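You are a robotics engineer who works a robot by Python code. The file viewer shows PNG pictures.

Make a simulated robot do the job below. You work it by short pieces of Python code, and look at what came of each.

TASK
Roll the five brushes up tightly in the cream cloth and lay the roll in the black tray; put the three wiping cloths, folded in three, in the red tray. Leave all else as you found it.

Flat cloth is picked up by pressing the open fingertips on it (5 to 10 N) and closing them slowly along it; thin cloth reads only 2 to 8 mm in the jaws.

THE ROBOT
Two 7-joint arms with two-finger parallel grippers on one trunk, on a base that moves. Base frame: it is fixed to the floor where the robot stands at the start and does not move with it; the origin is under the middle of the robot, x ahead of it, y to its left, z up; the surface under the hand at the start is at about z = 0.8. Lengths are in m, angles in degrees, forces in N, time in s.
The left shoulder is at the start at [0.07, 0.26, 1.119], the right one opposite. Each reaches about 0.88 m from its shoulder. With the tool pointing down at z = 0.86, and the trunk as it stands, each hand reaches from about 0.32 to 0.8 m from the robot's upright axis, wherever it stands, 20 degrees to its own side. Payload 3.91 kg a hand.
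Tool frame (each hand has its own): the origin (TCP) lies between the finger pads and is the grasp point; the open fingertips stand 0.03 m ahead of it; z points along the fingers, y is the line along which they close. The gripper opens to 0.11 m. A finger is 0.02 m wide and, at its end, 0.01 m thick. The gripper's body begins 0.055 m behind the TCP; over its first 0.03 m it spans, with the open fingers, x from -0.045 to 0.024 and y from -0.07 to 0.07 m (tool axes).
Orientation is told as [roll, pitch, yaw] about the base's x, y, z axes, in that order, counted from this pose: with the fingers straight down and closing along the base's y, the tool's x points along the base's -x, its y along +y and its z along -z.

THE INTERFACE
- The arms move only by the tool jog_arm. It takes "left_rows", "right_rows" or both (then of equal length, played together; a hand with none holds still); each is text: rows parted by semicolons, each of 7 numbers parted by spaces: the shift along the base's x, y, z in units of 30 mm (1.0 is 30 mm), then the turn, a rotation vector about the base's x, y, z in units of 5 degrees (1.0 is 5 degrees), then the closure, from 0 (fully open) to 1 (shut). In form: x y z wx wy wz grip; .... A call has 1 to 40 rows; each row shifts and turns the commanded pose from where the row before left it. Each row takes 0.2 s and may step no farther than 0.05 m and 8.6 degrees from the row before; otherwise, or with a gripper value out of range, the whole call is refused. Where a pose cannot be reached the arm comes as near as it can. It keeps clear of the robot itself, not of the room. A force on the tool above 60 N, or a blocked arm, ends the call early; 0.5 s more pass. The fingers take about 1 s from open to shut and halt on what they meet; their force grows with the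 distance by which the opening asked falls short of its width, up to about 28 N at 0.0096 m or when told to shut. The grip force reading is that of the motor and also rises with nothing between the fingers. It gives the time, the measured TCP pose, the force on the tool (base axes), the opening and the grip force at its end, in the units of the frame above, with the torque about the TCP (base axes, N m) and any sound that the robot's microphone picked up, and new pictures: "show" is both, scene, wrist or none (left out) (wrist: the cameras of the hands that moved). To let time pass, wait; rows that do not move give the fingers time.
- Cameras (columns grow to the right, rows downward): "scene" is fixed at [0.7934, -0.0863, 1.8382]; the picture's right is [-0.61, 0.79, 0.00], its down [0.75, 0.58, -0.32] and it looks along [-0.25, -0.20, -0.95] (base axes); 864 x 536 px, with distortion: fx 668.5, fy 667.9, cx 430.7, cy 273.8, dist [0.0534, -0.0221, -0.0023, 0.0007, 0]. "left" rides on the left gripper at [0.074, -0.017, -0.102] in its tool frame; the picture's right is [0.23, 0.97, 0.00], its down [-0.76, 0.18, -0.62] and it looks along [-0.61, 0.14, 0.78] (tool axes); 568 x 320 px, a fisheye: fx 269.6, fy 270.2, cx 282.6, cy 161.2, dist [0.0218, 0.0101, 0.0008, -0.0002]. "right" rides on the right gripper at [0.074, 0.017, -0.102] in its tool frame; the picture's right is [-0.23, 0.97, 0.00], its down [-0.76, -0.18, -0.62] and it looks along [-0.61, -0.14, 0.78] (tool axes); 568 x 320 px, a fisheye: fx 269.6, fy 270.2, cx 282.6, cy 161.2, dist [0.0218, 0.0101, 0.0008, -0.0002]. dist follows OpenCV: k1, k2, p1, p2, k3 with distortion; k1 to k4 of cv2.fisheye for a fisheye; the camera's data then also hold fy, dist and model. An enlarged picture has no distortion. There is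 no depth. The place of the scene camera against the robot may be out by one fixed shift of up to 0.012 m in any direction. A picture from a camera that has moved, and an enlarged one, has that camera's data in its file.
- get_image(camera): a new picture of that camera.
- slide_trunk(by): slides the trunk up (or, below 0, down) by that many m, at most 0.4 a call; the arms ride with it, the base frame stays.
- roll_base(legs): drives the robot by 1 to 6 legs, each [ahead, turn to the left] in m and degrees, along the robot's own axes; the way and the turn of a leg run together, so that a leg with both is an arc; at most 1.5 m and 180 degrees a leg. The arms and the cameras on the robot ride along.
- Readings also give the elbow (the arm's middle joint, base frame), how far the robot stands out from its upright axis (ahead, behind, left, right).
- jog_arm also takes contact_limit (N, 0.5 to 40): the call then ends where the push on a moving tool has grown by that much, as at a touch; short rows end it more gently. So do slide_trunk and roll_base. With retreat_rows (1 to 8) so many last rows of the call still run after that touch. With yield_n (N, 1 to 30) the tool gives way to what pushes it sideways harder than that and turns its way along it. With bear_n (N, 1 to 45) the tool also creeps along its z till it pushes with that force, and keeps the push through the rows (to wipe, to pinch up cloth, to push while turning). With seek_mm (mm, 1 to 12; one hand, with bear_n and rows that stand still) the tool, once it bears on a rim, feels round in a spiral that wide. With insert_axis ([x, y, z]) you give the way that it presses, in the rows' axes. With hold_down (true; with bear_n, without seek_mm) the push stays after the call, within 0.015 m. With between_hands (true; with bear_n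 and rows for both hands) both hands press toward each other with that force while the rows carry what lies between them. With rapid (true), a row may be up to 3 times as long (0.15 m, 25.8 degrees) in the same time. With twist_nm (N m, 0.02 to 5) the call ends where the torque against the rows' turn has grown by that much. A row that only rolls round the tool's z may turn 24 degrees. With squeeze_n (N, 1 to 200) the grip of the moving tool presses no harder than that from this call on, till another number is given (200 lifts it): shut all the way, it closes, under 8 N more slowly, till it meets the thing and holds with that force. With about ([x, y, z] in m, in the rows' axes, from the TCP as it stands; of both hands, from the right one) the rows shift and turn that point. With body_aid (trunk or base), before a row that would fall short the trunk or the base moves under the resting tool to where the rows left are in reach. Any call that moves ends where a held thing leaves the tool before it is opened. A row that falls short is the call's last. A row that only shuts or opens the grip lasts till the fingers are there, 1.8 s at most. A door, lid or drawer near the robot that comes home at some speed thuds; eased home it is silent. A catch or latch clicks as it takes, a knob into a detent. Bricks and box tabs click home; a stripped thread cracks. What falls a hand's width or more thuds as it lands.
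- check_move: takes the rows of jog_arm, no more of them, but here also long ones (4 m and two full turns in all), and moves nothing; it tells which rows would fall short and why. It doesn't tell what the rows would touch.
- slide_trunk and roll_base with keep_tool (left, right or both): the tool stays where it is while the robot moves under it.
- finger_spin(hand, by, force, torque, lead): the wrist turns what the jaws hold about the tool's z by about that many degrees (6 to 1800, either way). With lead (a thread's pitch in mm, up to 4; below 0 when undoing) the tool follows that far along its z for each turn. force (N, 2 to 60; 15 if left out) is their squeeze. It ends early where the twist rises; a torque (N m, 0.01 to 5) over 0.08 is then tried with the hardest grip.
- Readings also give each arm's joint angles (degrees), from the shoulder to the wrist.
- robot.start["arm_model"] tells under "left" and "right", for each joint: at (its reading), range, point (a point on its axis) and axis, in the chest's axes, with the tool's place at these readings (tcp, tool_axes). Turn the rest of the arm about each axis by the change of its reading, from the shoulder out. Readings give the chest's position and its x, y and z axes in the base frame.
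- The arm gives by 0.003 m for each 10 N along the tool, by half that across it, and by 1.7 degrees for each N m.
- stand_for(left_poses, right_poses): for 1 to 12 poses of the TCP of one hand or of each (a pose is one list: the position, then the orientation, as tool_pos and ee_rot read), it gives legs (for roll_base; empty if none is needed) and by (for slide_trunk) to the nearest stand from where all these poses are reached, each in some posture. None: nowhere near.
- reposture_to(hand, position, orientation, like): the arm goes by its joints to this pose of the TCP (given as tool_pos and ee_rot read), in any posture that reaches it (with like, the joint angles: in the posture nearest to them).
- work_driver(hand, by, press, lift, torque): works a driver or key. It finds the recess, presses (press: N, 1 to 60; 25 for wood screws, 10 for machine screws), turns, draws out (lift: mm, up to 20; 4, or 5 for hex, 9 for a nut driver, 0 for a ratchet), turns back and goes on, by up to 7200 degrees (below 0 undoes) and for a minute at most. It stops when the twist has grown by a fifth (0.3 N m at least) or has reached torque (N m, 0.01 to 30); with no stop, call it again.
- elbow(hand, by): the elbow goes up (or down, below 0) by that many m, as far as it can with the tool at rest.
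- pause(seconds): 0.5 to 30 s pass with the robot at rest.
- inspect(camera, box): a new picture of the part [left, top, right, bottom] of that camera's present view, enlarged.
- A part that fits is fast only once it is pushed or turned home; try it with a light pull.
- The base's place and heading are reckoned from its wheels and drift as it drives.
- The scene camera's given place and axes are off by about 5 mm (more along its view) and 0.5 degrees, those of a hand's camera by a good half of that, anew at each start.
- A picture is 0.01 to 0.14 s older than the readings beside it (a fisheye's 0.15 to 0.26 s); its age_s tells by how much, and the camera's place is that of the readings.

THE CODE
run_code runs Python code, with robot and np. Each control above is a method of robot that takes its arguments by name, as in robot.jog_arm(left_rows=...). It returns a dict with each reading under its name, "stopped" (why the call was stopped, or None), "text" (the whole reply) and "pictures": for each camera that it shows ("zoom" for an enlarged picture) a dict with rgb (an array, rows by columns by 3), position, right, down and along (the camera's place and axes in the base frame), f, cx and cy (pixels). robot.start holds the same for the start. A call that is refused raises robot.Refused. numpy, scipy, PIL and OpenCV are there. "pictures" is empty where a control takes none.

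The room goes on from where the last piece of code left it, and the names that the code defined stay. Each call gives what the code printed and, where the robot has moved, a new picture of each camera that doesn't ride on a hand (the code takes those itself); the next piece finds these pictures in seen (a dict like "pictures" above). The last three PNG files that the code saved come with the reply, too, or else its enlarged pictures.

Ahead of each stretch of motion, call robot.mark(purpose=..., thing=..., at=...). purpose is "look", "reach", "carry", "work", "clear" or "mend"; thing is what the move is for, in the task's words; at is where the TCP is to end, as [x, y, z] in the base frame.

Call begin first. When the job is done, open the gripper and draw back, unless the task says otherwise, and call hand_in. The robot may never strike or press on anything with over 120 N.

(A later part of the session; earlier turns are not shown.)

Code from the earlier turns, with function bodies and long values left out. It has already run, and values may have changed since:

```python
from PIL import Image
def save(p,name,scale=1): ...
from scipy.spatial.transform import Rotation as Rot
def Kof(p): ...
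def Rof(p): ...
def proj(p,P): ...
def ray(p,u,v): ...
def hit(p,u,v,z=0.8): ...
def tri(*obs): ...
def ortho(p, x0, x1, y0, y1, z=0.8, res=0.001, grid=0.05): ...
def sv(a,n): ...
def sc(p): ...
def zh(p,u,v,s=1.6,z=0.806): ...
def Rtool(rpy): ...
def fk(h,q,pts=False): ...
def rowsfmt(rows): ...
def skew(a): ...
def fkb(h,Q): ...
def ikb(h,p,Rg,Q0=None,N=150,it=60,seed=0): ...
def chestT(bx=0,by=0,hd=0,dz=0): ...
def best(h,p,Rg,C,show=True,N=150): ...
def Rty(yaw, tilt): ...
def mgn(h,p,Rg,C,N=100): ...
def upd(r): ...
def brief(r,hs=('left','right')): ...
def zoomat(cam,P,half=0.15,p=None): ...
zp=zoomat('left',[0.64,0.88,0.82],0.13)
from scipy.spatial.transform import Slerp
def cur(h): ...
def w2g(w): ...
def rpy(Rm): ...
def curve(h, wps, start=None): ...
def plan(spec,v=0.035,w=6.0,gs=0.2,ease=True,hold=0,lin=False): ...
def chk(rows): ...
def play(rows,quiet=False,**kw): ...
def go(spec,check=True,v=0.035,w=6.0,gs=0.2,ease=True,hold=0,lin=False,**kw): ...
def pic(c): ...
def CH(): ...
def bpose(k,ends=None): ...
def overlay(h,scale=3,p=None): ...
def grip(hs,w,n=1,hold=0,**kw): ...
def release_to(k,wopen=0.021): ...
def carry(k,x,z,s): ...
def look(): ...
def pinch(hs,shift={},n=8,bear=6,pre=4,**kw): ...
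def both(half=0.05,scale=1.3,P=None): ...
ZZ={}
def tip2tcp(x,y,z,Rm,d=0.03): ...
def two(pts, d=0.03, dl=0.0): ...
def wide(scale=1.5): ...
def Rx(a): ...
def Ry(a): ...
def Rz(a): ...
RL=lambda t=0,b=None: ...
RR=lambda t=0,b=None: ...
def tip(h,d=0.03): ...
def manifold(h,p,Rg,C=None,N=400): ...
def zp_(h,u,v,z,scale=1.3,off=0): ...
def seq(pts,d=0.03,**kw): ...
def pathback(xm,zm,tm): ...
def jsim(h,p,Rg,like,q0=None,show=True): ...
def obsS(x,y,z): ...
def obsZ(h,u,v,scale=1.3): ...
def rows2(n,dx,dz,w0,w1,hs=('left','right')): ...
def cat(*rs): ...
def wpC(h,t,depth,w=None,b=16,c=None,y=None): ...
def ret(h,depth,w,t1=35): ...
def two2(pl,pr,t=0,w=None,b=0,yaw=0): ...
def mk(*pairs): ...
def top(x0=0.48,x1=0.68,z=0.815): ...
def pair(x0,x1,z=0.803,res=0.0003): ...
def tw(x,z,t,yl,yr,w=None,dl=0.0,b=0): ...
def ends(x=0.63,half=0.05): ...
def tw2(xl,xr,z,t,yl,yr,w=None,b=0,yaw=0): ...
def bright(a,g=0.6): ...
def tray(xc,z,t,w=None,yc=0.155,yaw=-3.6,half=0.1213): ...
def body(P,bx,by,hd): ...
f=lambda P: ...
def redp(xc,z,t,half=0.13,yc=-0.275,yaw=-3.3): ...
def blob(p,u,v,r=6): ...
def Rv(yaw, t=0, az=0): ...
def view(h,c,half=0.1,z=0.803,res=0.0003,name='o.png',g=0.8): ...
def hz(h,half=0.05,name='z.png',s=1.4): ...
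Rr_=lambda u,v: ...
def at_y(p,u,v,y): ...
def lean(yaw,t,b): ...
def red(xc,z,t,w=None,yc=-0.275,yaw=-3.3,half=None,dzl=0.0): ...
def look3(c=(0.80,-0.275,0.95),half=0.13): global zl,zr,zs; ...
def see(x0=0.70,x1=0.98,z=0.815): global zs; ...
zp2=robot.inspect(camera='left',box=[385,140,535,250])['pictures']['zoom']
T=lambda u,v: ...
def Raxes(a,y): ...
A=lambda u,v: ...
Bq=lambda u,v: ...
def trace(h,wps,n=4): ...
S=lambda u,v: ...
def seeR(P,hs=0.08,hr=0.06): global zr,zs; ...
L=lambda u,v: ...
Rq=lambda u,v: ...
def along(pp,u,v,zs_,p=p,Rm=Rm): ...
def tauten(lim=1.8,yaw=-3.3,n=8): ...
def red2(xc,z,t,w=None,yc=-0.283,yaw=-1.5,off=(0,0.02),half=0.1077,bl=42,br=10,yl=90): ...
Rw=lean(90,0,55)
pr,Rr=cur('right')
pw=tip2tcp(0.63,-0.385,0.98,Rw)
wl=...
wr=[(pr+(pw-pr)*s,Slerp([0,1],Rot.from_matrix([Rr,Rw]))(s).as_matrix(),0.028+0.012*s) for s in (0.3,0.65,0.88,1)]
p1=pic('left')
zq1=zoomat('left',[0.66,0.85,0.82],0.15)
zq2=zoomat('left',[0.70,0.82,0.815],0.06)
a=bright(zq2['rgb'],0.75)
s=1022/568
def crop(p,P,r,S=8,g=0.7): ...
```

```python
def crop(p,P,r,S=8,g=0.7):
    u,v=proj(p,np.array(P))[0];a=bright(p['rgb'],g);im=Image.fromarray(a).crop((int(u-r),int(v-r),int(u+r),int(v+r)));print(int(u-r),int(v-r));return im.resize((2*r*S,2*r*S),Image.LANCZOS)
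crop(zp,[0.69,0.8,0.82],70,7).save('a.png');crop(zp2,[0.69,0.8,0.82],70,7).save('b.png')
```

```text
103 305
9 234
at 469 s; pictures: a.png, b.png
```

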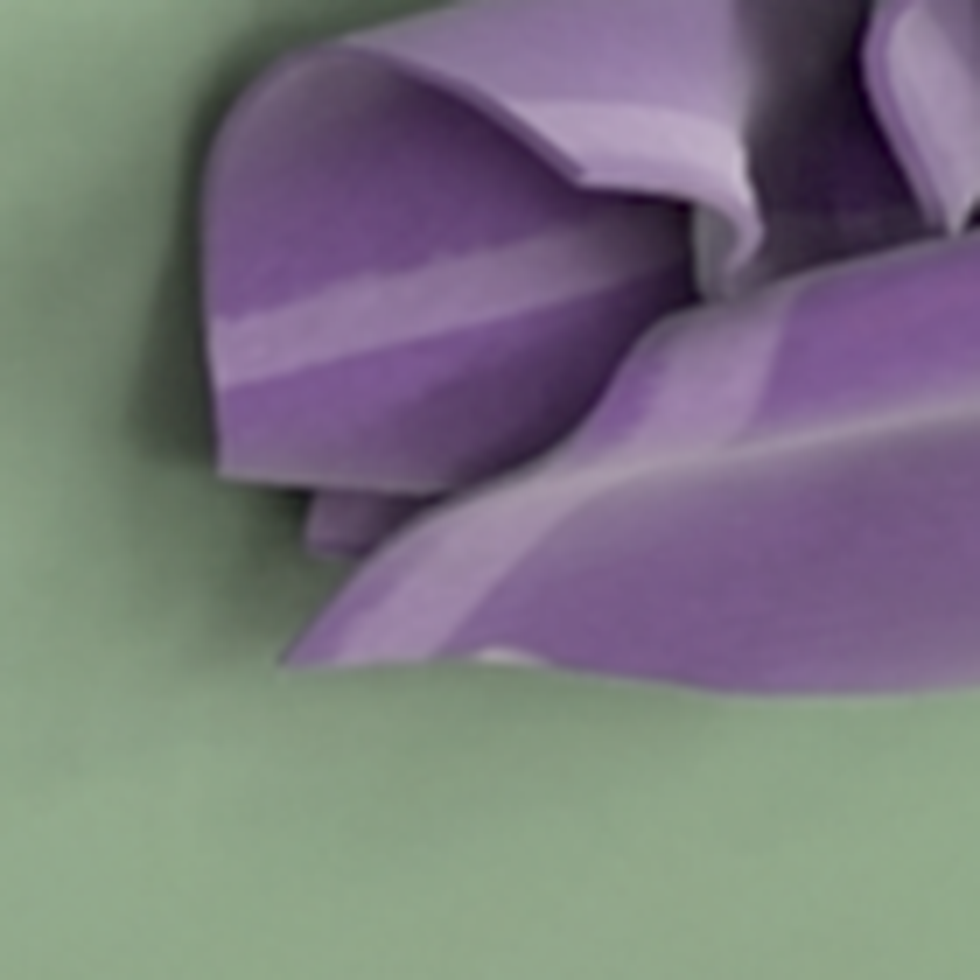

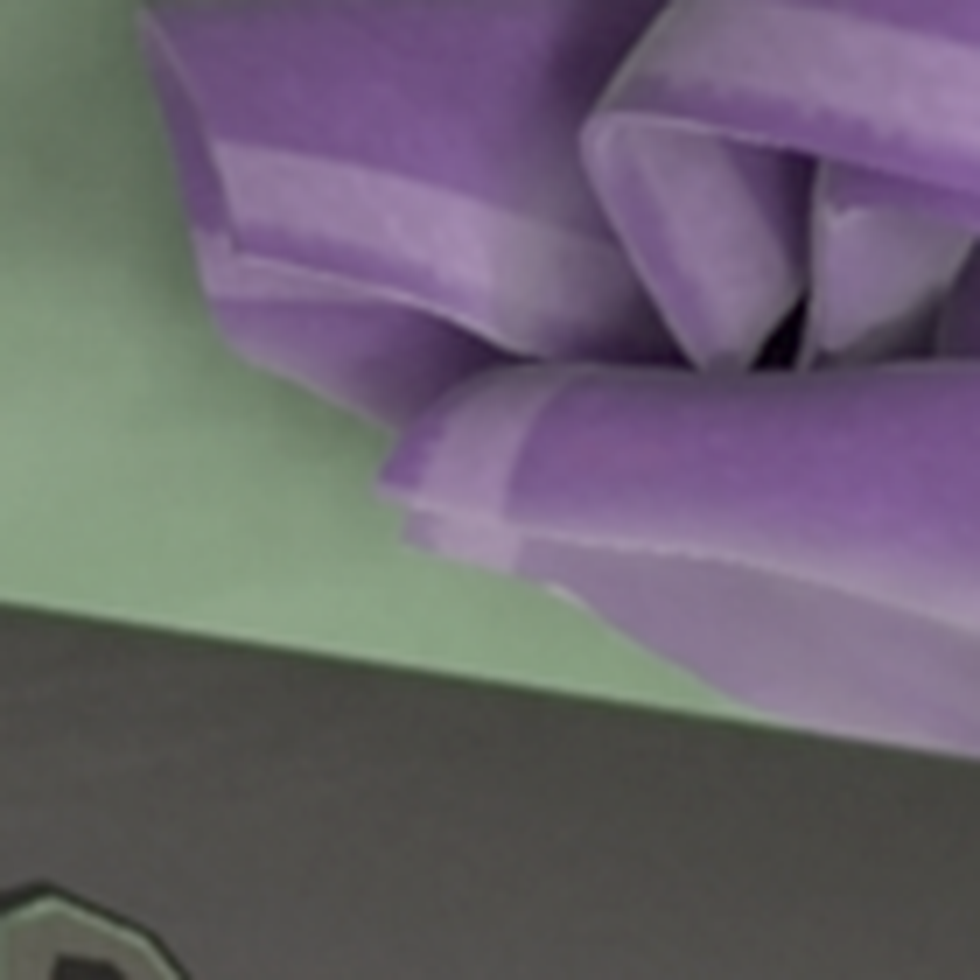

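```python
A_=lambda u,v:(zp,103+u/7,305+v/7);B_=lambda u,v:(zp2,9+u/7,234+v/7)
K=tri(A_(585,180),B_(236,255));print('K',K)
print('stripe inner at short hem',tri(A_(512,102),B_(215,143)))
print('apex',tri(A_(340,45),B_(150,20)),tri(A_(260,80),B_(145,15)))
print('low stripe',tri(A_(218,325),B_(197,235)),tri(A_(222,388),B_(208,297)))
print('lowfold',tri(A_(222,473),B_(225,340)))
print('A',tri(A_(280,665),B_(405,540)))
z3=zoomat('left',[0.665,0.775,0.825],0.04);a=bright(z3['rgb'],0.7);im=Image.fromarray(a).resize((1022,1022),Image.LANCZOS)
from PIL import ImageDraw
d=ImageDraw.Draw(im);u,v=proj(z3,K[0])[0]*s;d.ellipse((u-5,v-5,u+5,v+5),outline='yellow');im.save('z.png')
```

```text
K (array([0.65916061, 0.75030145, 0.83442156]), [0.0018, 0.0018])
stripe inner at short hem (array([0.65581068, 0.74802495, 0.82656762]), [0.0016, 0.0016])
apex (array([0.65684105, 0.74599819, 0.81380543]), [0.0014, 0.0014]) (array([0.66214965, 0.75075099, 0.80767669]), [0.0016, 0.0016])
low stripe (array([0.6831689 , 0.76998771, 0.80906439]), [0.0015, 0.0015]) (array([0.6880689 , 0.77403418, 0.81102826]), [0.0015, 0.0015])
lowfold (array([0.69482281, 0.78133359, 0.81051825]), [0.003, 0.003])
A (array([0.71156849, 0.81118696, 0.81033278]), [0.0014, 0.0014])
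at 469 s; pictures: z.png
```

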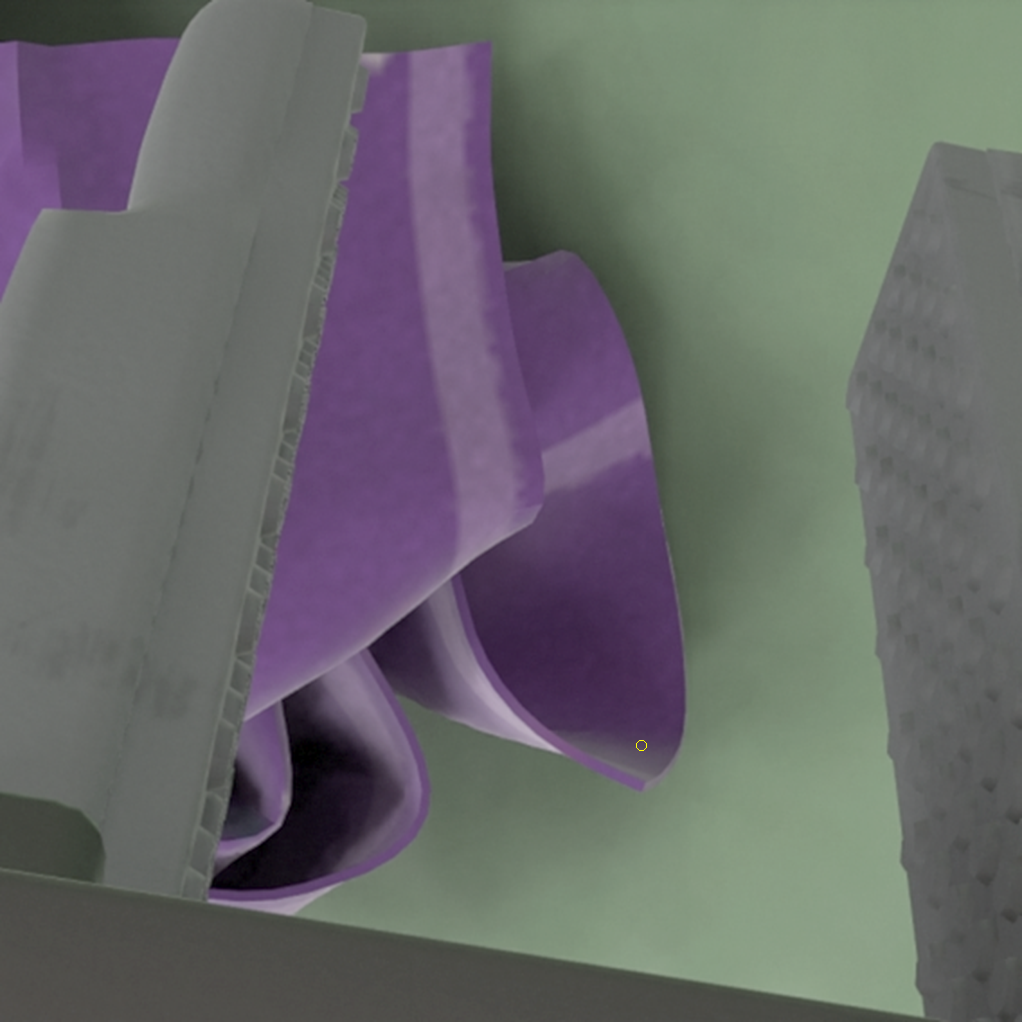

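```python
Z_=lambda u,v:(z3,u/s,v/s)
print('K',tri(Z_(643,790),B_(236,255)),tri(Z_(643,790),A_(585,180)))
def match(a,curve_b):
    cb=np.array(curve_b,float);T=np.linspace(0,len(cb)-1,200);pts=np.c_[np.interp(T,range(len(cb)),cb[:,0]),np.interp(T,range(len(cb)),cb[:,1])]
    r=[tri(a,B_(*p)) for p in pts];i=np.argmin([x[1][0] for x in r]);return r[i],pts[i].round()
hb=[(236,255),(330,270),(420,300),(520,350)]
for p in [(600,772),(555,750),(510,705),(475,650)]: print(p,match(Z_(*p),hb),hit(z3,p[0]/s,p[1]/s,0.833))
print('low stripe',tri(Z_(641,400),B_(208,297)),tri(Z_(650,455),B_(197,235)))
print('midflap',tri(Z_(428,800),B_(585,135)))
```

```text
K (array([0.65577268, 0.74713024, 0.83568619]), [0.0003, 0.0003]) (array([0.65820926, 0.7475599 , 0.8389122 ]), [0.0012, 0.0012])
(600, 772) ((array([0.65457782, 0.75227256, 0.83593082]), [0.0, 0.0]), array([311., 267.])) [0.65330307 0.75188303 0.833     ]
(555, 750) ((array([0.65396448, 0.75761306, 0.83642075]), [0.0, 0.0]), array([380., 287.])) [0.65246016 0.75724247 0.833     ]
(510, 705) ((array([0.65511078, 0.76427864, 0.83588227]), [0.0, 0.0]), array([445., 312.])) [0.65384661 0.7640672  0.833     ]
(475, 650) ((array([0.65747636, 0.77063252, 0.83445664]), [0.0, 0.0]), array([491., 336.])) [0.65683392 0.77059135 0.833     ]
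low stripe (array([0.68461341, 0.77061585, 0.81265541]), [0.0001, 0.0001]) (array([0.67944972, 0.76618102, 0.81111344]), [0.0, 0.0])
midflap (array([0.63802698, 0.76493315, 0.83087051]), [0.0001, 0.0001])
at 469 s; pictures: none, as the robot has not moved
```

```python
Rp=Rv(270,38,268);TP=np.array([0.654,0.757,0.819])
pre=TP-Rp[:,2]*0.042
wl=[([0.675,0.725,0.925],Rv(245,31,255),0.026),(tip2tcp(*pre,Rp),Rp,0.022)]
trace('left',wl+[(tip2tcp(*TP,Rp),Rp,0)])
robot.mark(purpose='reach',thing='purple wiping cloth corner',at=tip2tcp(*TP,Rp).round(3).tolist())
go({'left':wl},v=0.025,w=7)
hz('left',0.06)
zz=ZZ['left'];print(proj(zz,np.array([[0.6558,0.7471,0.8357],[0.654,0.7576,0.8364],TP]))*1.4)
```

```text
[0.68 0.72 0.92] [ 100.  106. -107.   89.  -73.  -32.  -27.]
   [0.65 0.71 0.88] [  98.  100. -122.   91.  -71.  -40.   10.]
   [0.65 0.74 0.84] [  96.   97. -130.   84.  -59.  -35.    6.]
t=471.4 stopped=None
 left p=[0.6519, 0.7117, 0.8761] rot=[1.7, 38.2, -89.4] F=[-0.1, 0.6, 0.1] w=0.0239 gf=0.1 q=[95, 100, -120, 92, -71, -40, 11]
[[450.30745234 353.28948095]
 [451.1457188  302.7036277 ]
 [437.55658968 325.7160011 ]]
at 471 s; pictures: scene, z.png
```

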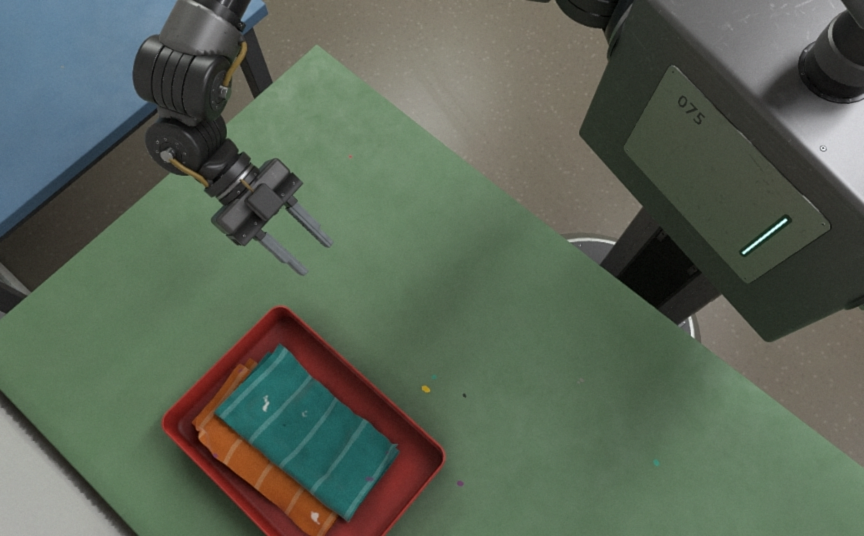

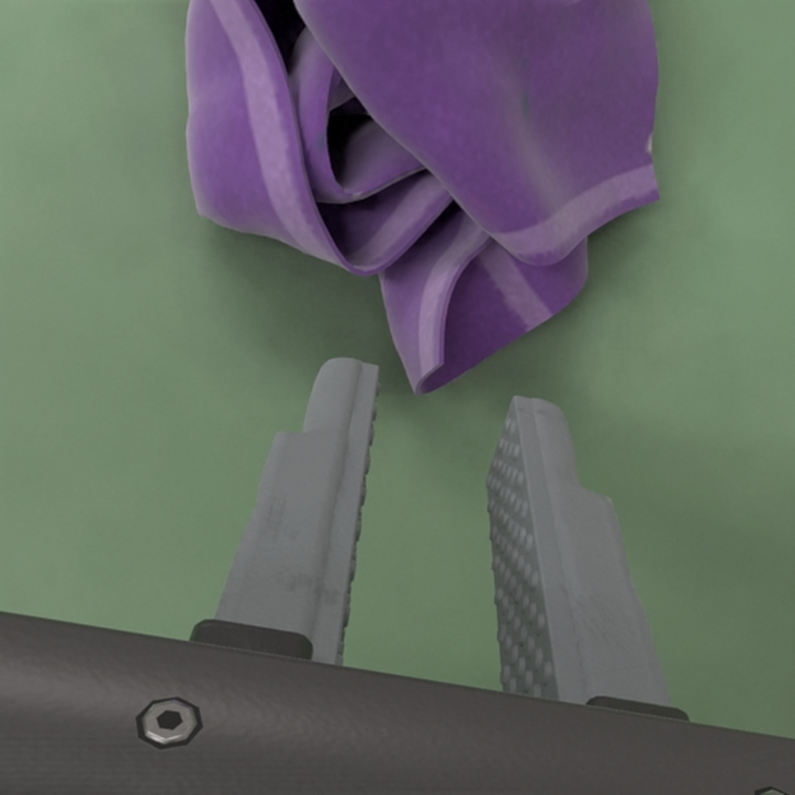

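```python
K=tri(Z_(643,790),(zz,443/1.4,363/1.4));print(K)
TP=K[0]+np.array([-0.002,0.0115,-0.016]);print(TP)
go({'left':[(tip2tcp(*TP,Rp),Rp,0.022)]},v=0.012)
hz('left',0.05)
```

```text
(array([0.65461386, 0.74620685, 0.83232637]), [0.0008, 0.0008])
[0.65261386 0.75770685 0.81632637]
t=473.0 stopped=None
 left p=[0.6524, 0.7399, 0.8395] rot=[1.6, 38.1, -89.5] F=[0.0, 0.4, 0.3] w=0.0239 gf=0.0 q=[91, 97, -127, 84, -57, -35, 6]
at 473 s; pictures: scene, z.png
```

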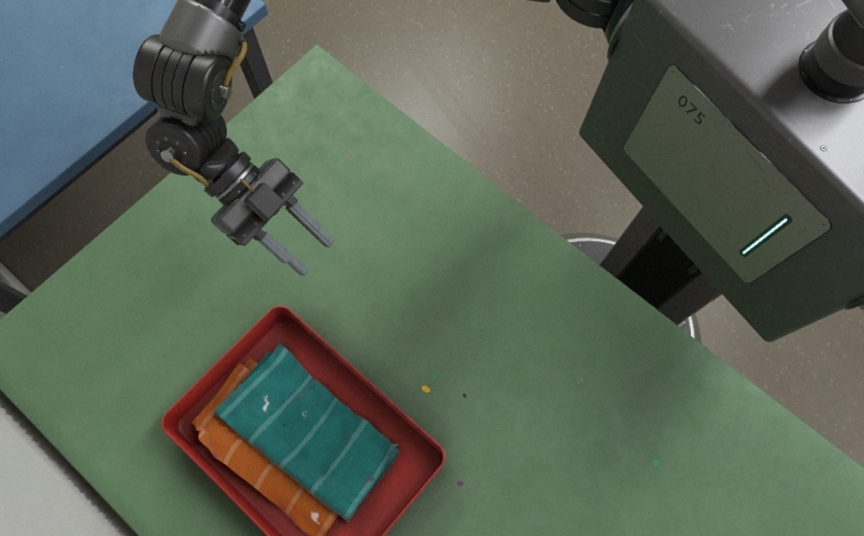

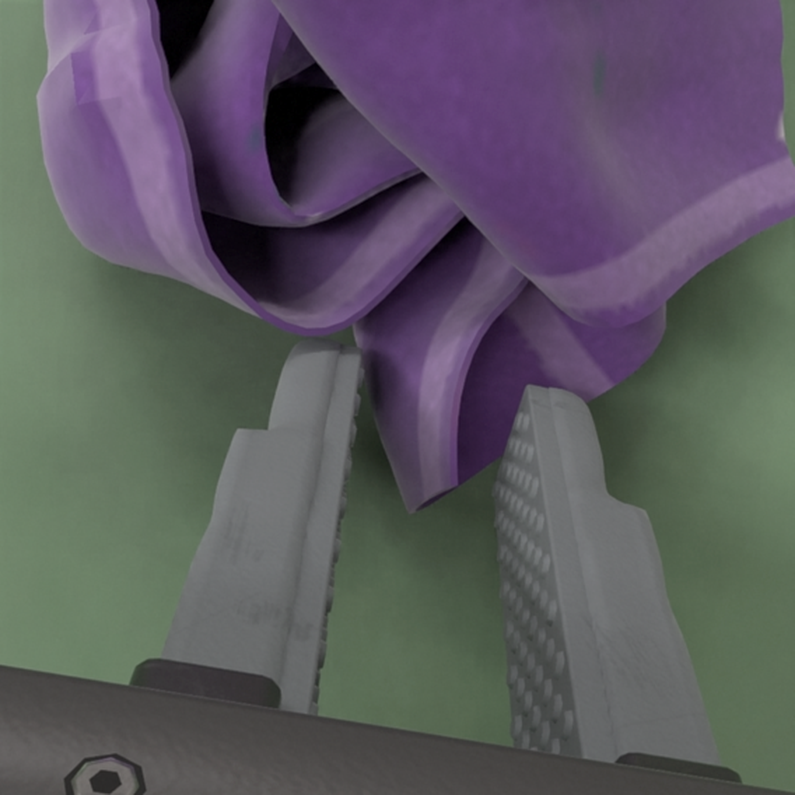

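```python
grip('left',0.0,n=4,hold=2)
hz('left',0.05)
```

```text
t=479.8 stopped=None
 left p=[0.652, 0.7395, 0.8397] rot=[1.6, 38.1, -89.5] F=[-0.1, 0.3, 0.4] w=0.0019 gf=28.1 q=[91, 97, -126, 84, -57, -35, 6]
at 480 s; pictures: scene, z.png
```

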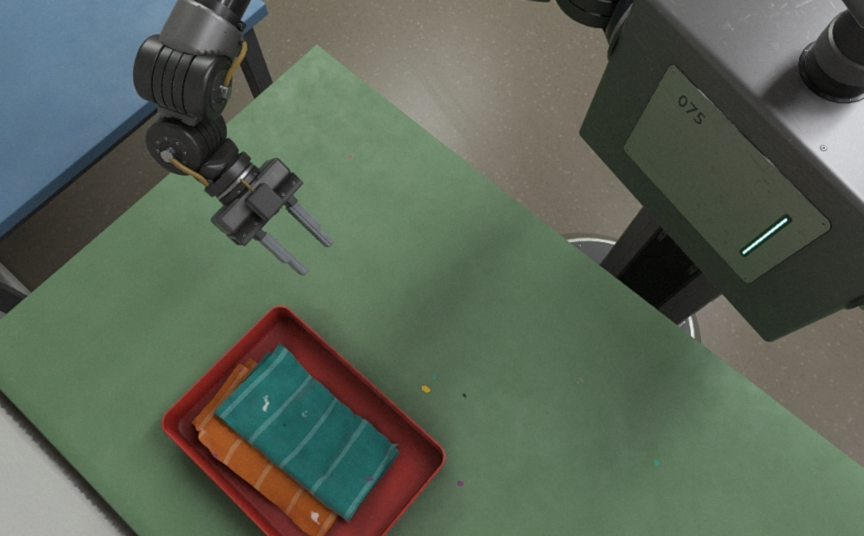

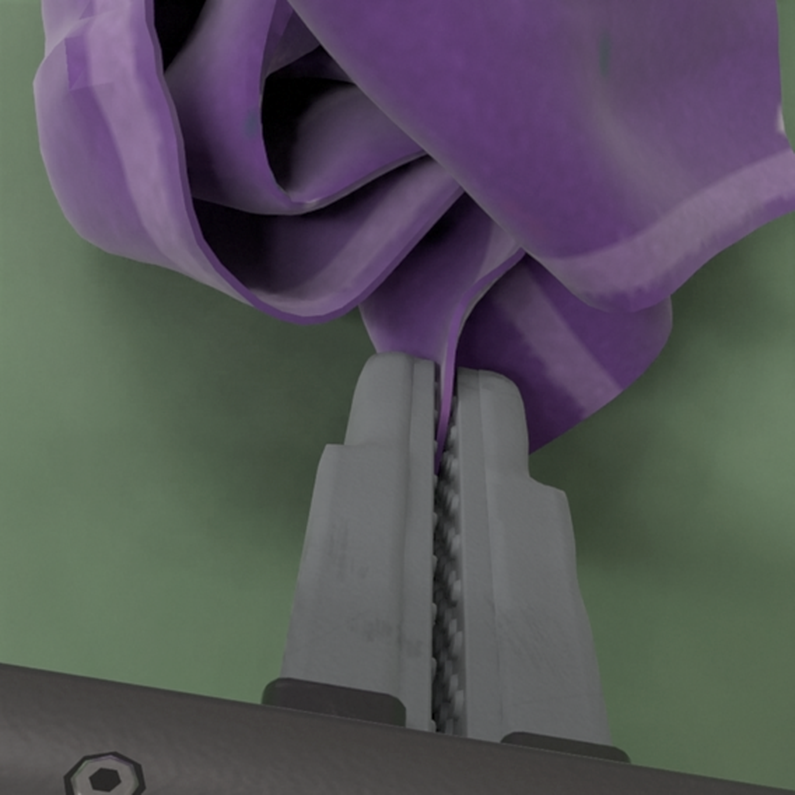

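```python
def T(x,y,z,Rm,w=None): return (tip2tcp(x,y,z,Rm),Rm,w)
for Rend in (lean(-90,0,-42),Rv(260,45,110),Rv(255,50,120)):
    wl=[T(0.66,0.70,0.90,Rv(270,40,255)),T(0.70,0.55,1.04,Rv(270,42,215)),T(0.74,0.30,1.18,Rv(268,45,165)),T(0.70,0.04,1.255,Rv(264,45,130)),T(0.62,-0.16,1.265,Rend)]
    trace('left',wl)
    print(chk(plan({'left':wl},v=0.04)))
```

```text
[0.66 0.68 0.92] [  96.  106. -110.  105.  -78.  -45.   16.]
   [0.68 0.54 1.06] [ 71. 111. -63. 138. -84. -30.  44.]
  lost at [0.7  0.42 1.13]
left hand would fall short: row 26, 27, 28 (row 26: joint 2 at its end (1 is at the shoulder); short by 0.031 m and 4.0 degrees; another posture of the arm reaches the last pose; with body_aid the robot looks for a place from which the rows are in reach)
   [0.66 0.68 0.92] [  96.  106. -110.  105.  -78.  -45.   16.]
   [0.68 0.54 1.06] [ 71. 111. -63. 138. -84. -30.  44.]
  lost at [0.7  0.42 1.13]
left hand would fall short: row 25, 26, 27, 28 (row 25: joint 2 at its end (1 is at the shoulder); short by 0.011 m and 1.0 degrees; another posture of the arm reaches the last pose; with body_aid the robot looks for a place from which the rows are in reach)
   [0.66 0.68 0.92] [  96.  106. -110.  105.  -78.  -45.   16.]
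   [0.68 0.54 1.06] [ 71. 111. -63. 138. -84. -30.  44.]
  lost at [0.7  0.42 1.13]
left hand would fall short: row 25, 26, 27, 28 (row 25: joint 2 at its end (1 is at the shoulder); short by 0.022 m and 1.0 degrees; another posture of the arm reaches the last pose; with body_aid the robot looks for a place from which the rows are in reach)
at 480 s; pictures: scene
```

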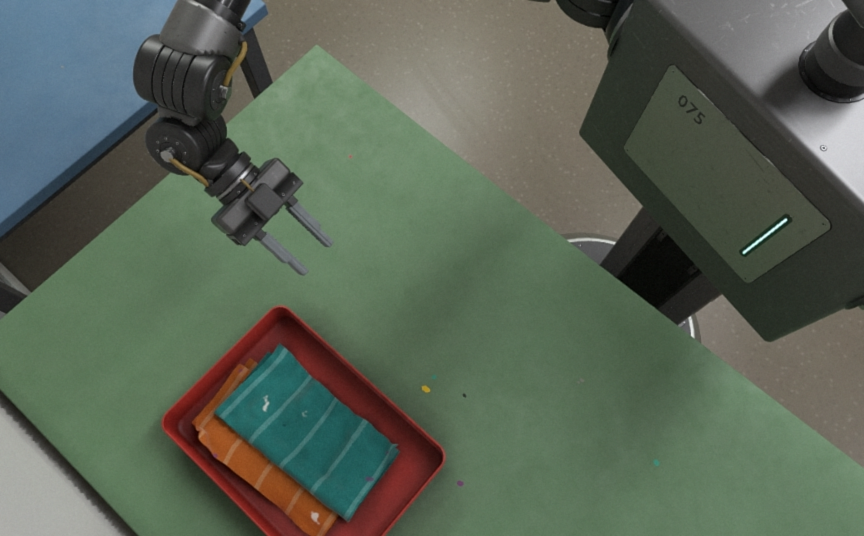

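```python
for Rend in (lean(-90,0,-55),Rv(265,55,105),Rv(260,60,115),Rv(270,60,100)):
    wl=[T(0.67,0.70,0.885,Rv(270,28,245)),T(0.73,0.54,0.96,Rv(270,22,150)),T(0.76,0.28,1.08,Rv(270,32,110)),T(0.70,0.02,1.225,Rv(268,48,100)),T(0.62,-0.16,1.265,Rend)]
    trace('left',wl)
    print(chk(plan({'left':wl},v=0.04)))
```

```text
[0.66 0.69 0.91] [  98.  109. -108.   98.  -70.  -30.    3.]
   [0.72 0.55 0.99] [108. 107. -96. 101. -81.   4.  13.]
   [0.75 0.29 1.11] [110.  85. -85. 120. -78.  22.  60.]
   [0.7  0.04 1.25] [116.  57. -75. 131. -60.  18. 109.]
   [ 0.62 -0.14  1.28] [116.  30. -73. 126. -52.   4. 131.]
every row is in reach
   [0.66 0.69 0.91] [  98.  109. -108.   98.  -70.  -30.    3.]
   [0.72 0.55 0.99] [108. 107. -96. 101. -81.   4.  13.]
   [0.75 0.29 1.11] [110.  85. -85. 120. -78.  22.  60.]
   [0.7  0.04 1.25] [116.  57. -75. 131. -60.  18. 109.]
   [ 0.61 -0.14  1.28] [123.  25. -75. 131. -60.  -6. 133.]
every row is in reach
   [0.66 0.69 0.91] [  98.  109. -108.   98.  -70.  -30.    3.]
   [0.72 0.55 0.99] [108. 107. -96. 101. -81.   4.  13.]
   [0.75 0.29 1.11] [110.  85. -85. 120. -78.  22.  60.]
   [0.7  0.04 1.25] [116.  57. -75. 131. -60.  18. 109.]
   [ 0.61 -0.14  1.28] [128.  20. -77. 137. -67. -17. 136.]
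every row is in reach
   [0.66 0.69 0.91] [  98.  109. -108.   98.  -70.  -30.    3.]
   [0.72 0.55 0.99] [108. 107. -96. 101. -81.   4.  13.]
   [0.75 0.29 1.11] [110.  85. -85. 120. -78.  22.  60.]
   [0.7  0.04 1.25] [116.  57. -75. 131. -60.  18. 109.]
   [ 0.62 -0.13  1.28] [118.  29. -74. 133. -55.  -9. 135.]
every row is in reach
at 480 s; pictures: scene
```

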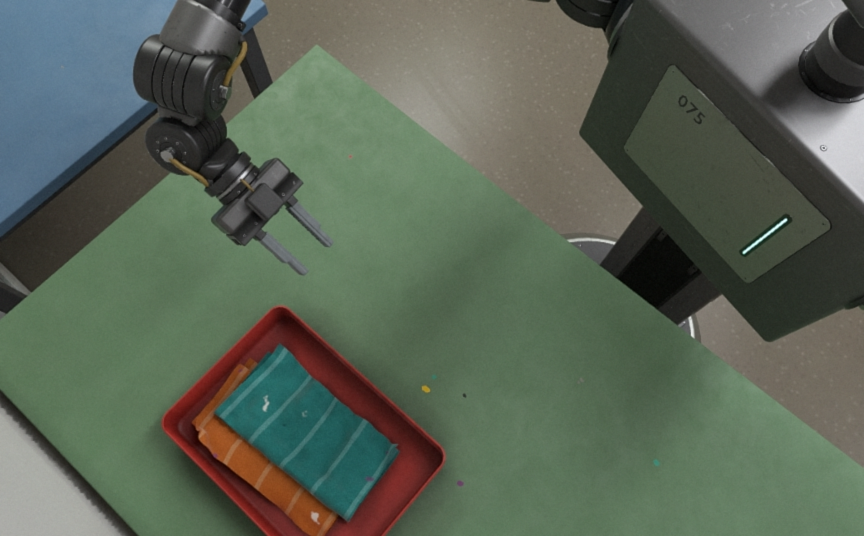

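```python
Rend=lean(-90,0,-46)
wl=[T(0.67,0.70,0.885,Rv(270,28,245)),T(0.73,0.54,0.96,Rv(270,22,150)),T(0.75,0.29,1.08,Rv(270,32,110)),T(0.68,0.03,1.225,Rv(270,44,98)),T(0.62,-0.15,1.265,Rend)]
robot.mark(purpose='carry',thing='purple wiping cloth',at=wl[-1][0].round(3).tolist())
go({'left':wl},v=0.035)
upd(robot.pause(seconds=1.5))
wide(1.5)
zs=zoomat('scene',[0.62,-0.16,1.05],0.2);save(zs,'z.png',1.5)
```

```text
t=487.0 stopped=None
 left p=[0.6204, -0.1281, 1.286] rot=[-0.3, -46.2, -89.8] F=[-0.2, -0.3, -0.3] w=0.0019 gf=27.8 q=[116, 26, -66, 121, -65, 12, 131]
at 489 s; pictures: scene, wide.png, z.png
```

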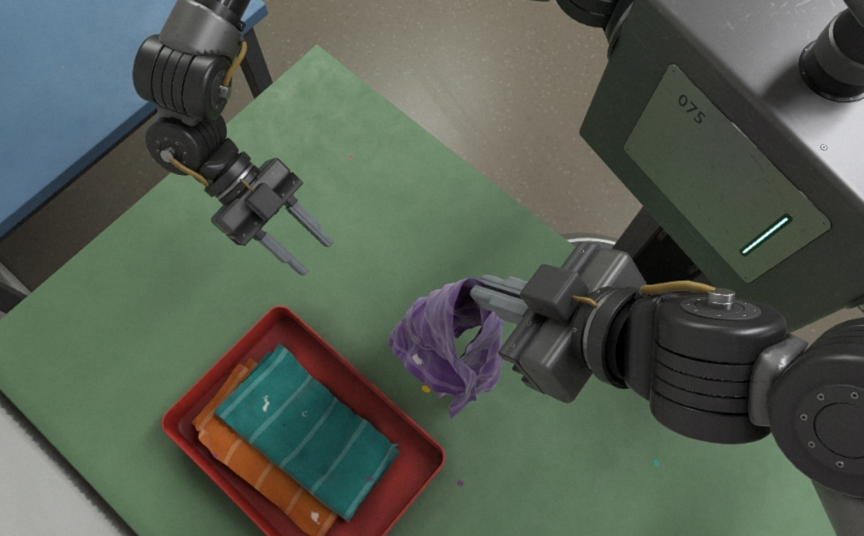

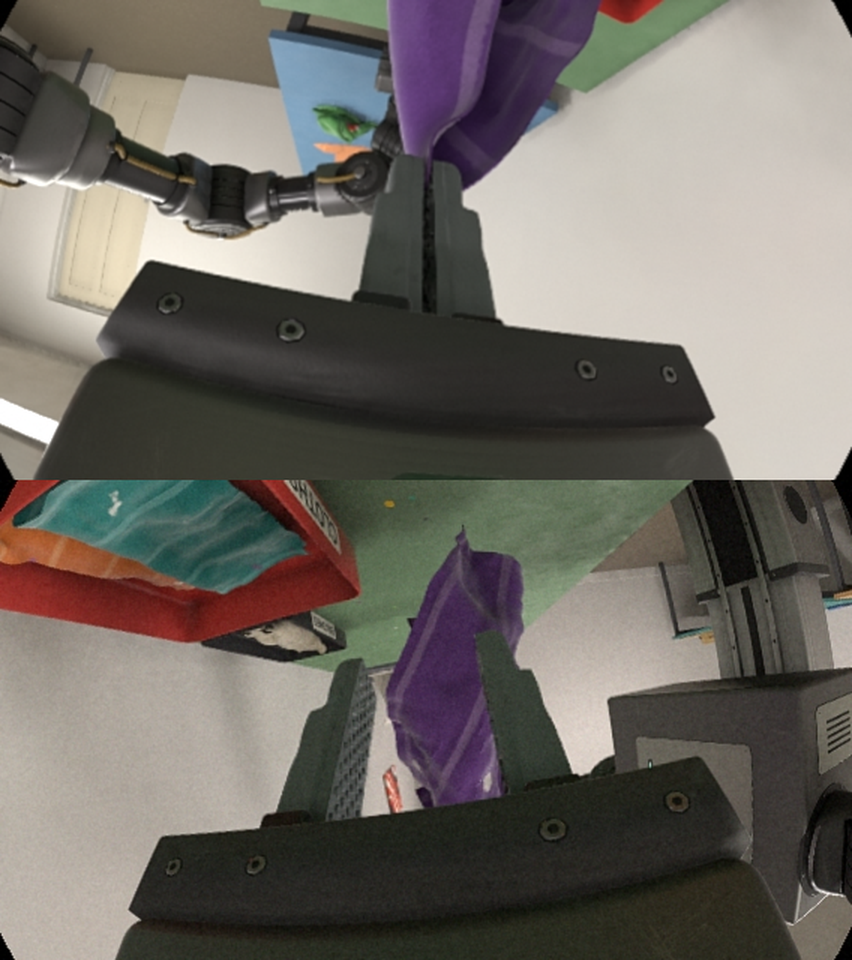

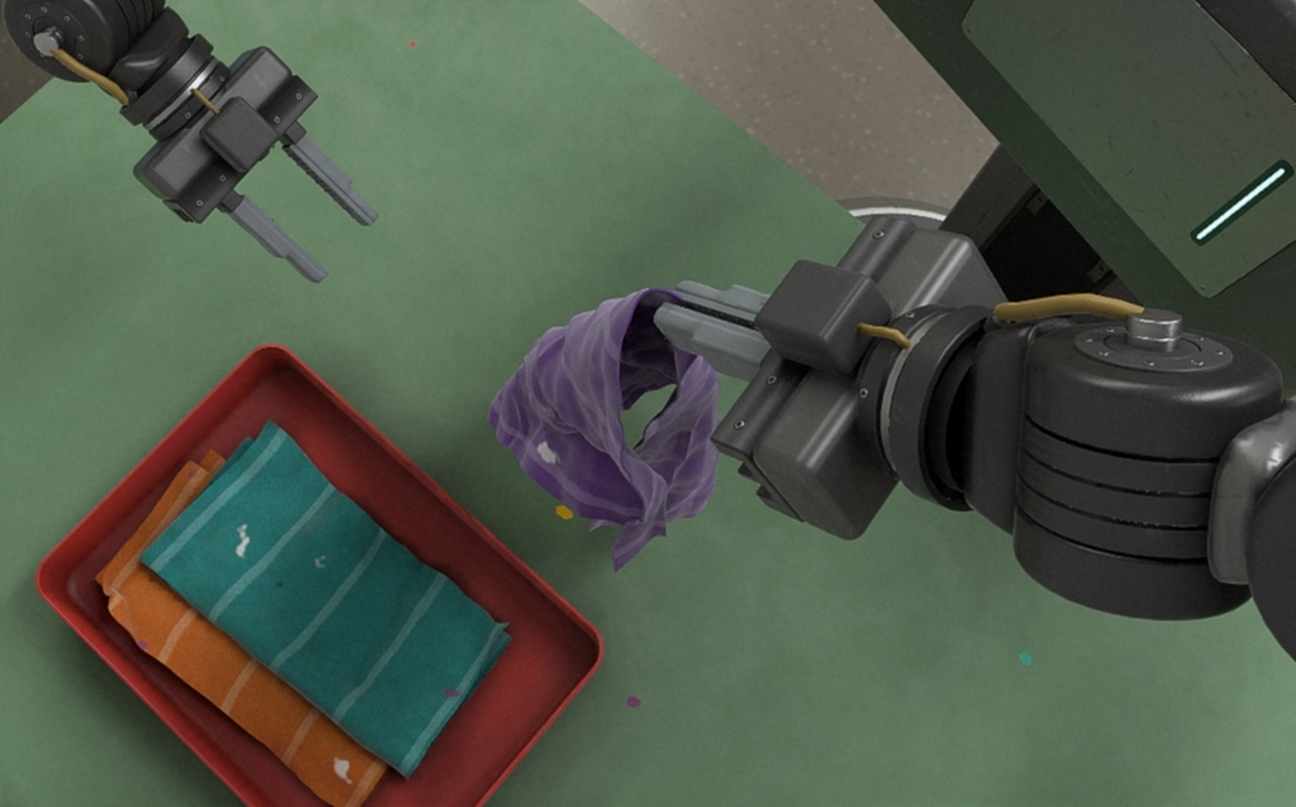

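```python
zs=zoomat('scene',[0.64,-0.15,1.05],0.1);save(zs,'z.png',1.6)
zr=zoomat('right',[0.62,-0.15,0.97],0.17);a=bright(zr['rgb'],0.7);Image.fromarray(a[::-1,::-1]).resize((1022,1022),Image.LANCZOS).save('r.png')
zl=zoomat('left',[0.63,-0.14,1.12],0.12);a=bright(zl['rgb'],0.7);Image.fromarray(a[::-1,::-1]).resize((1022,1022),Image.LANCZOS).save('l.png')
print(zs['rgb'].shape)
```

```text
(538, 864, 3)
at 493 s; pictures: z.png, r.png, l.png
```

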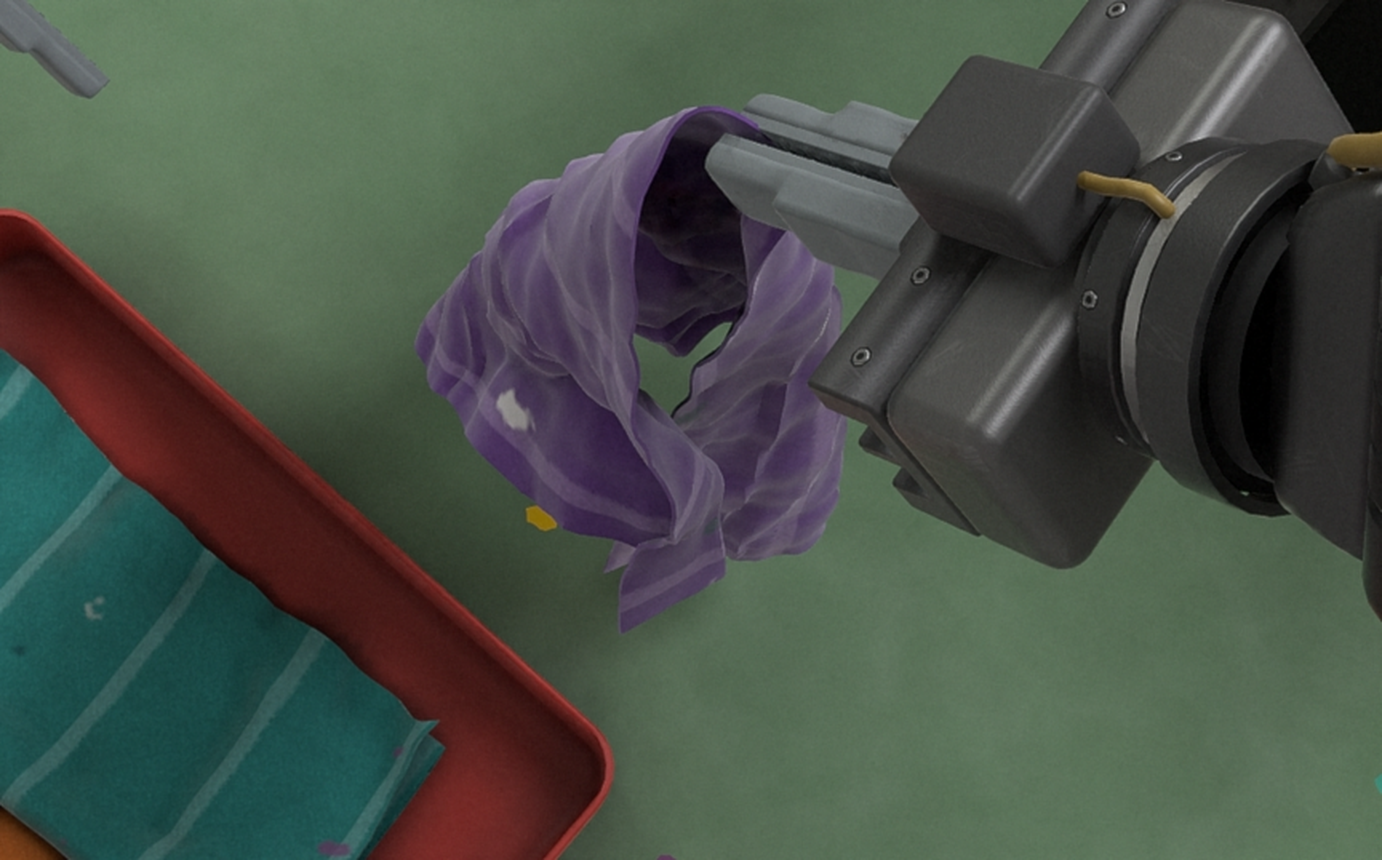

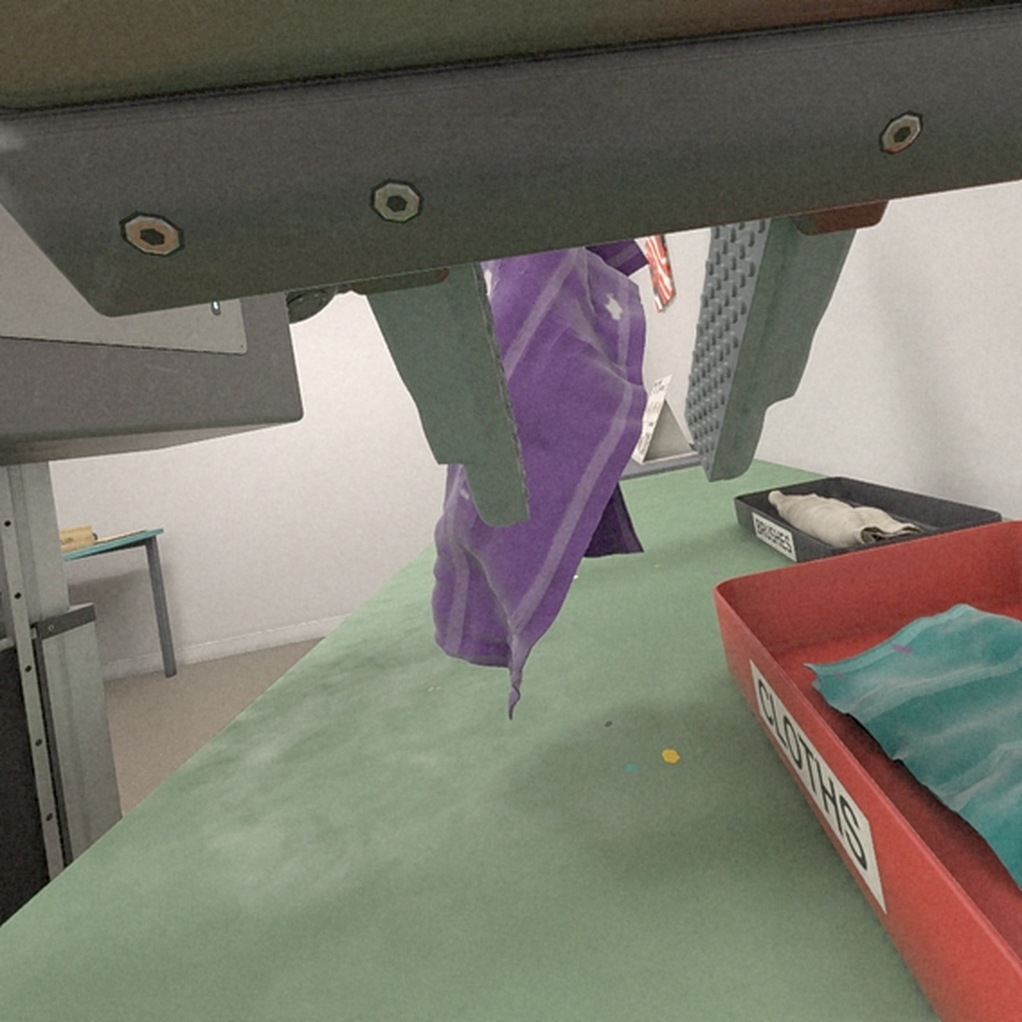

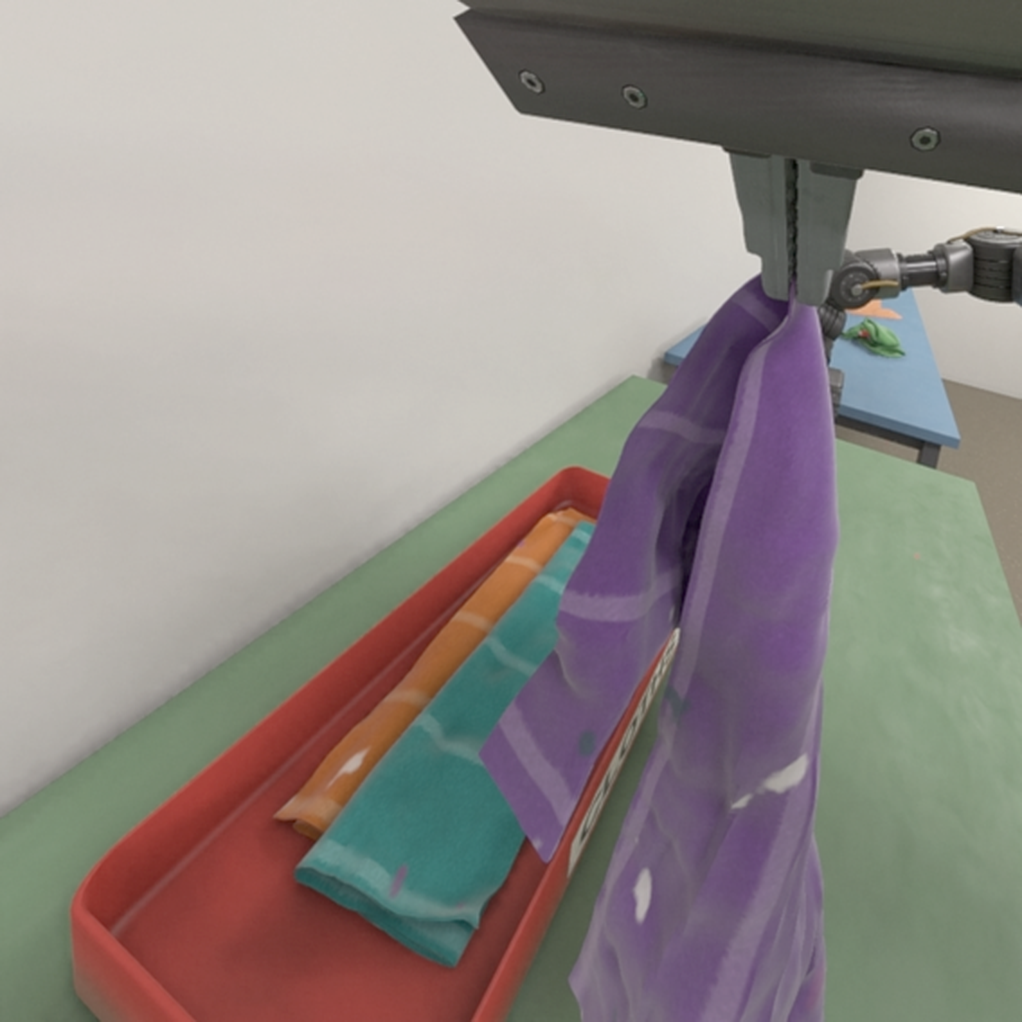

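```python
S_=lambda u,v:(zs,u/1.6,v/1.6);L_=lambda u,v:(zl,567-u/s+0.5-0.5,567-v/s);R_=lambda u,v:(zr,567-u/s,567-v/s)
print('C',tri(S_(622,633),L_(481,753)),tri(S_(622,633),R_(649,262)),tri(L_(481,753),R_(649,262)))
print('long hem',tri(S_(724,577),L_(547,860)))
print('short hem',tri(S_(672,540),L_(559,612)),tri(S_(640,545),L_(555,652)),tri(S_(620,590),L_(515,700)))
print('other corner',tri(S_(605,572),R_(642,551)))
print('bottom',[hit(zr,*R_(511,718)[1:],z) for z in (0.83,0.85)])
print(tip('left'))
```

```text
C (array([ 0.70545925, -0.11276017,  1.06668397]), [0.0019, 0.0019]) (array([ 0.71139018, -0.11405938,  1.090698  ]), [0.0047, 0.0047]) (array([ 0.70857769, -0.10785363,  1.08616711]), [0.0102, 0.0102])
long hem (array([ 0.66863959, -0.10119948,  1.05440411]), [0.0015, 0.0015])
short hem (array([ 0.68245497, -0.11510618,  1.13430219]), [0.0005, 0.0005]) (array([ 0.68609495, -0.12240998,  1.10624741]), [0.0016, 0.0016]) (array([ 0.69803109, -0.11964138,  1.08405885]), [0.0025, 0.0025])
other corner (array([ 0.67220644, -0.14057291,  0.90539839]), [0.0015, 0.0015])
bottom [array([ 0.57572812, -0.14910237,  0.83      ]), array([ 0.58018525, -0.19569642,  0.85      ])]
[ 0.6202185  -0.14975293  1.26503599]
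at 493 s; pictures: none, as the robot has not moved
```

```python
Rl0=cur('left')[1];t0=tip('left')
for a in (-30,-50,-70,-90):
    for tx,ty in ((0.62,-0.15),(0.58,-0.13)):
        print(a,tx,ty);trace('left',[T(tx,ty,1.265,Rz(a)@Rl0)],n=8)
for az in (-100,-85,-70,-55):
    Rg=Rz(az+90)@Rx(72)@Rtool([0,0,90])
    print('right',az,Rg[:,2].round(2));trace('right',[T(0.65,-0.25,1.07,Rg)],n=8)
```

```text
-30 0.62 -0.15
   [ 0.63 -0.13  1.29] [111.  25. -69. 105. -62.  35.  94.]
-30 0.58 -0.13
   [ 0.59 -0.11  1.29] [111.  27. -65. 115. -60.  33. 103.]
-50 0.62 -0.15
   [ 0.64 -0.14  1.29] [114.  19. -77.  91. -64.  54.  68.]
-50 0.58 -0.13
   [ 0.6  -0.12  1.29] [112.  23. -71. 102. -62.  50.  78.]
-70 0.62 -0.15
   [ 0.64 -0.14  1.29] [125.   9. -98.  75. -66.  77.  38.]
-70 0.58 -0.13
   [ 0.6  -0.12  1.29] [119.  15. -85.  88. -66.  68.  50.]
-90 0.62 -0.15
   [ 0.64 -0.15  1.29] [ 134.   -6. -127.   65.  -48.  104.   19.]
-90 0.58 -0.13
   [ 0.6  -0.13  1.29] [ 133.    1. -113.   77.  -59.   93.   20.]
right -100 [ 0.17  0.94 -0.31]
   [ 0.65 -0.28  1.08] [ 83.  54. -89. 109. -25.  38.  68.]
right -85 [-0.08  0.95 -0.31]
   [ 0.65 -0.28  1.08] [ 87.  46. -92.  96. -34.  56.  56.]
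right -70 [-0.33  0.89 -0.31]
   [ 0.66 -0.28  1.08] [  94.   35. -103.   83.  -44.   74.   38.]
right -55 [-0.55  0.78 -0.31]
   [ 0.67 -0.27  1.08] [ 103.   20. -125.   70.  -45.   94.   20.]
at 493 s; pictures: none, as the robot has not moved
```

```python
Rg=Rz(-63+90)@Rx(74)@Rtool([0,0,90])
wl=[T(0.59,-0.15,1.265,Rz(-55)@Rl0)];wr=[T(0.705,-0.275,1.085,Rg,0.04)]
robot.mark(purpose='reach',thing='second corner of purple wiping cloth',at=wr[-1][0].round(3).tolist())
go({'left':wl,'right':wr},v=0.02,w=4)
upd(robot.pause(seconds=1.5))
def lookc(P):
    global zs,zr,zl
    zs=zoomat('scene',P,0.1);save(zs,'z.png',1.6)
    zr=zoomat('right',P,0.07);a=bright(zr['rgb'],0.7);Image.fromarray(a[::-1,::-1]).resize((1022,1022),Image.LANCZOS).save('r.png')
    zl=zoomat('left',P,0.1);a=bright(zl['rgb'],0.7);Image.fromarray(a[::-1,::-1]).resize((1022,1022),Image.LANCZOS).save('l.png')
lookc([0.665,-0.2,1.07])
```

```text
t=496.7 stopped=None
 left p=[0.6081, -0.1377, 1.2856] rot=[-0.4, -46.2, -144.8] F=[0.0, -0.2, -0.5] w=0.0019 gf=27.8 q=[114, 18, -76, 94, -63, 55, 69]
 right p=[0.7179, -0.3006, 1.0934] rot=[-0.5, -74.3, 117.7] F=[0.0, 0.3, -0.2] w=0.04 gf=0.1 q=[100, 19, -125, 55, -39, 102, 27]
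at 499 s; pictures: scene, z.png, r.png, l.png
```

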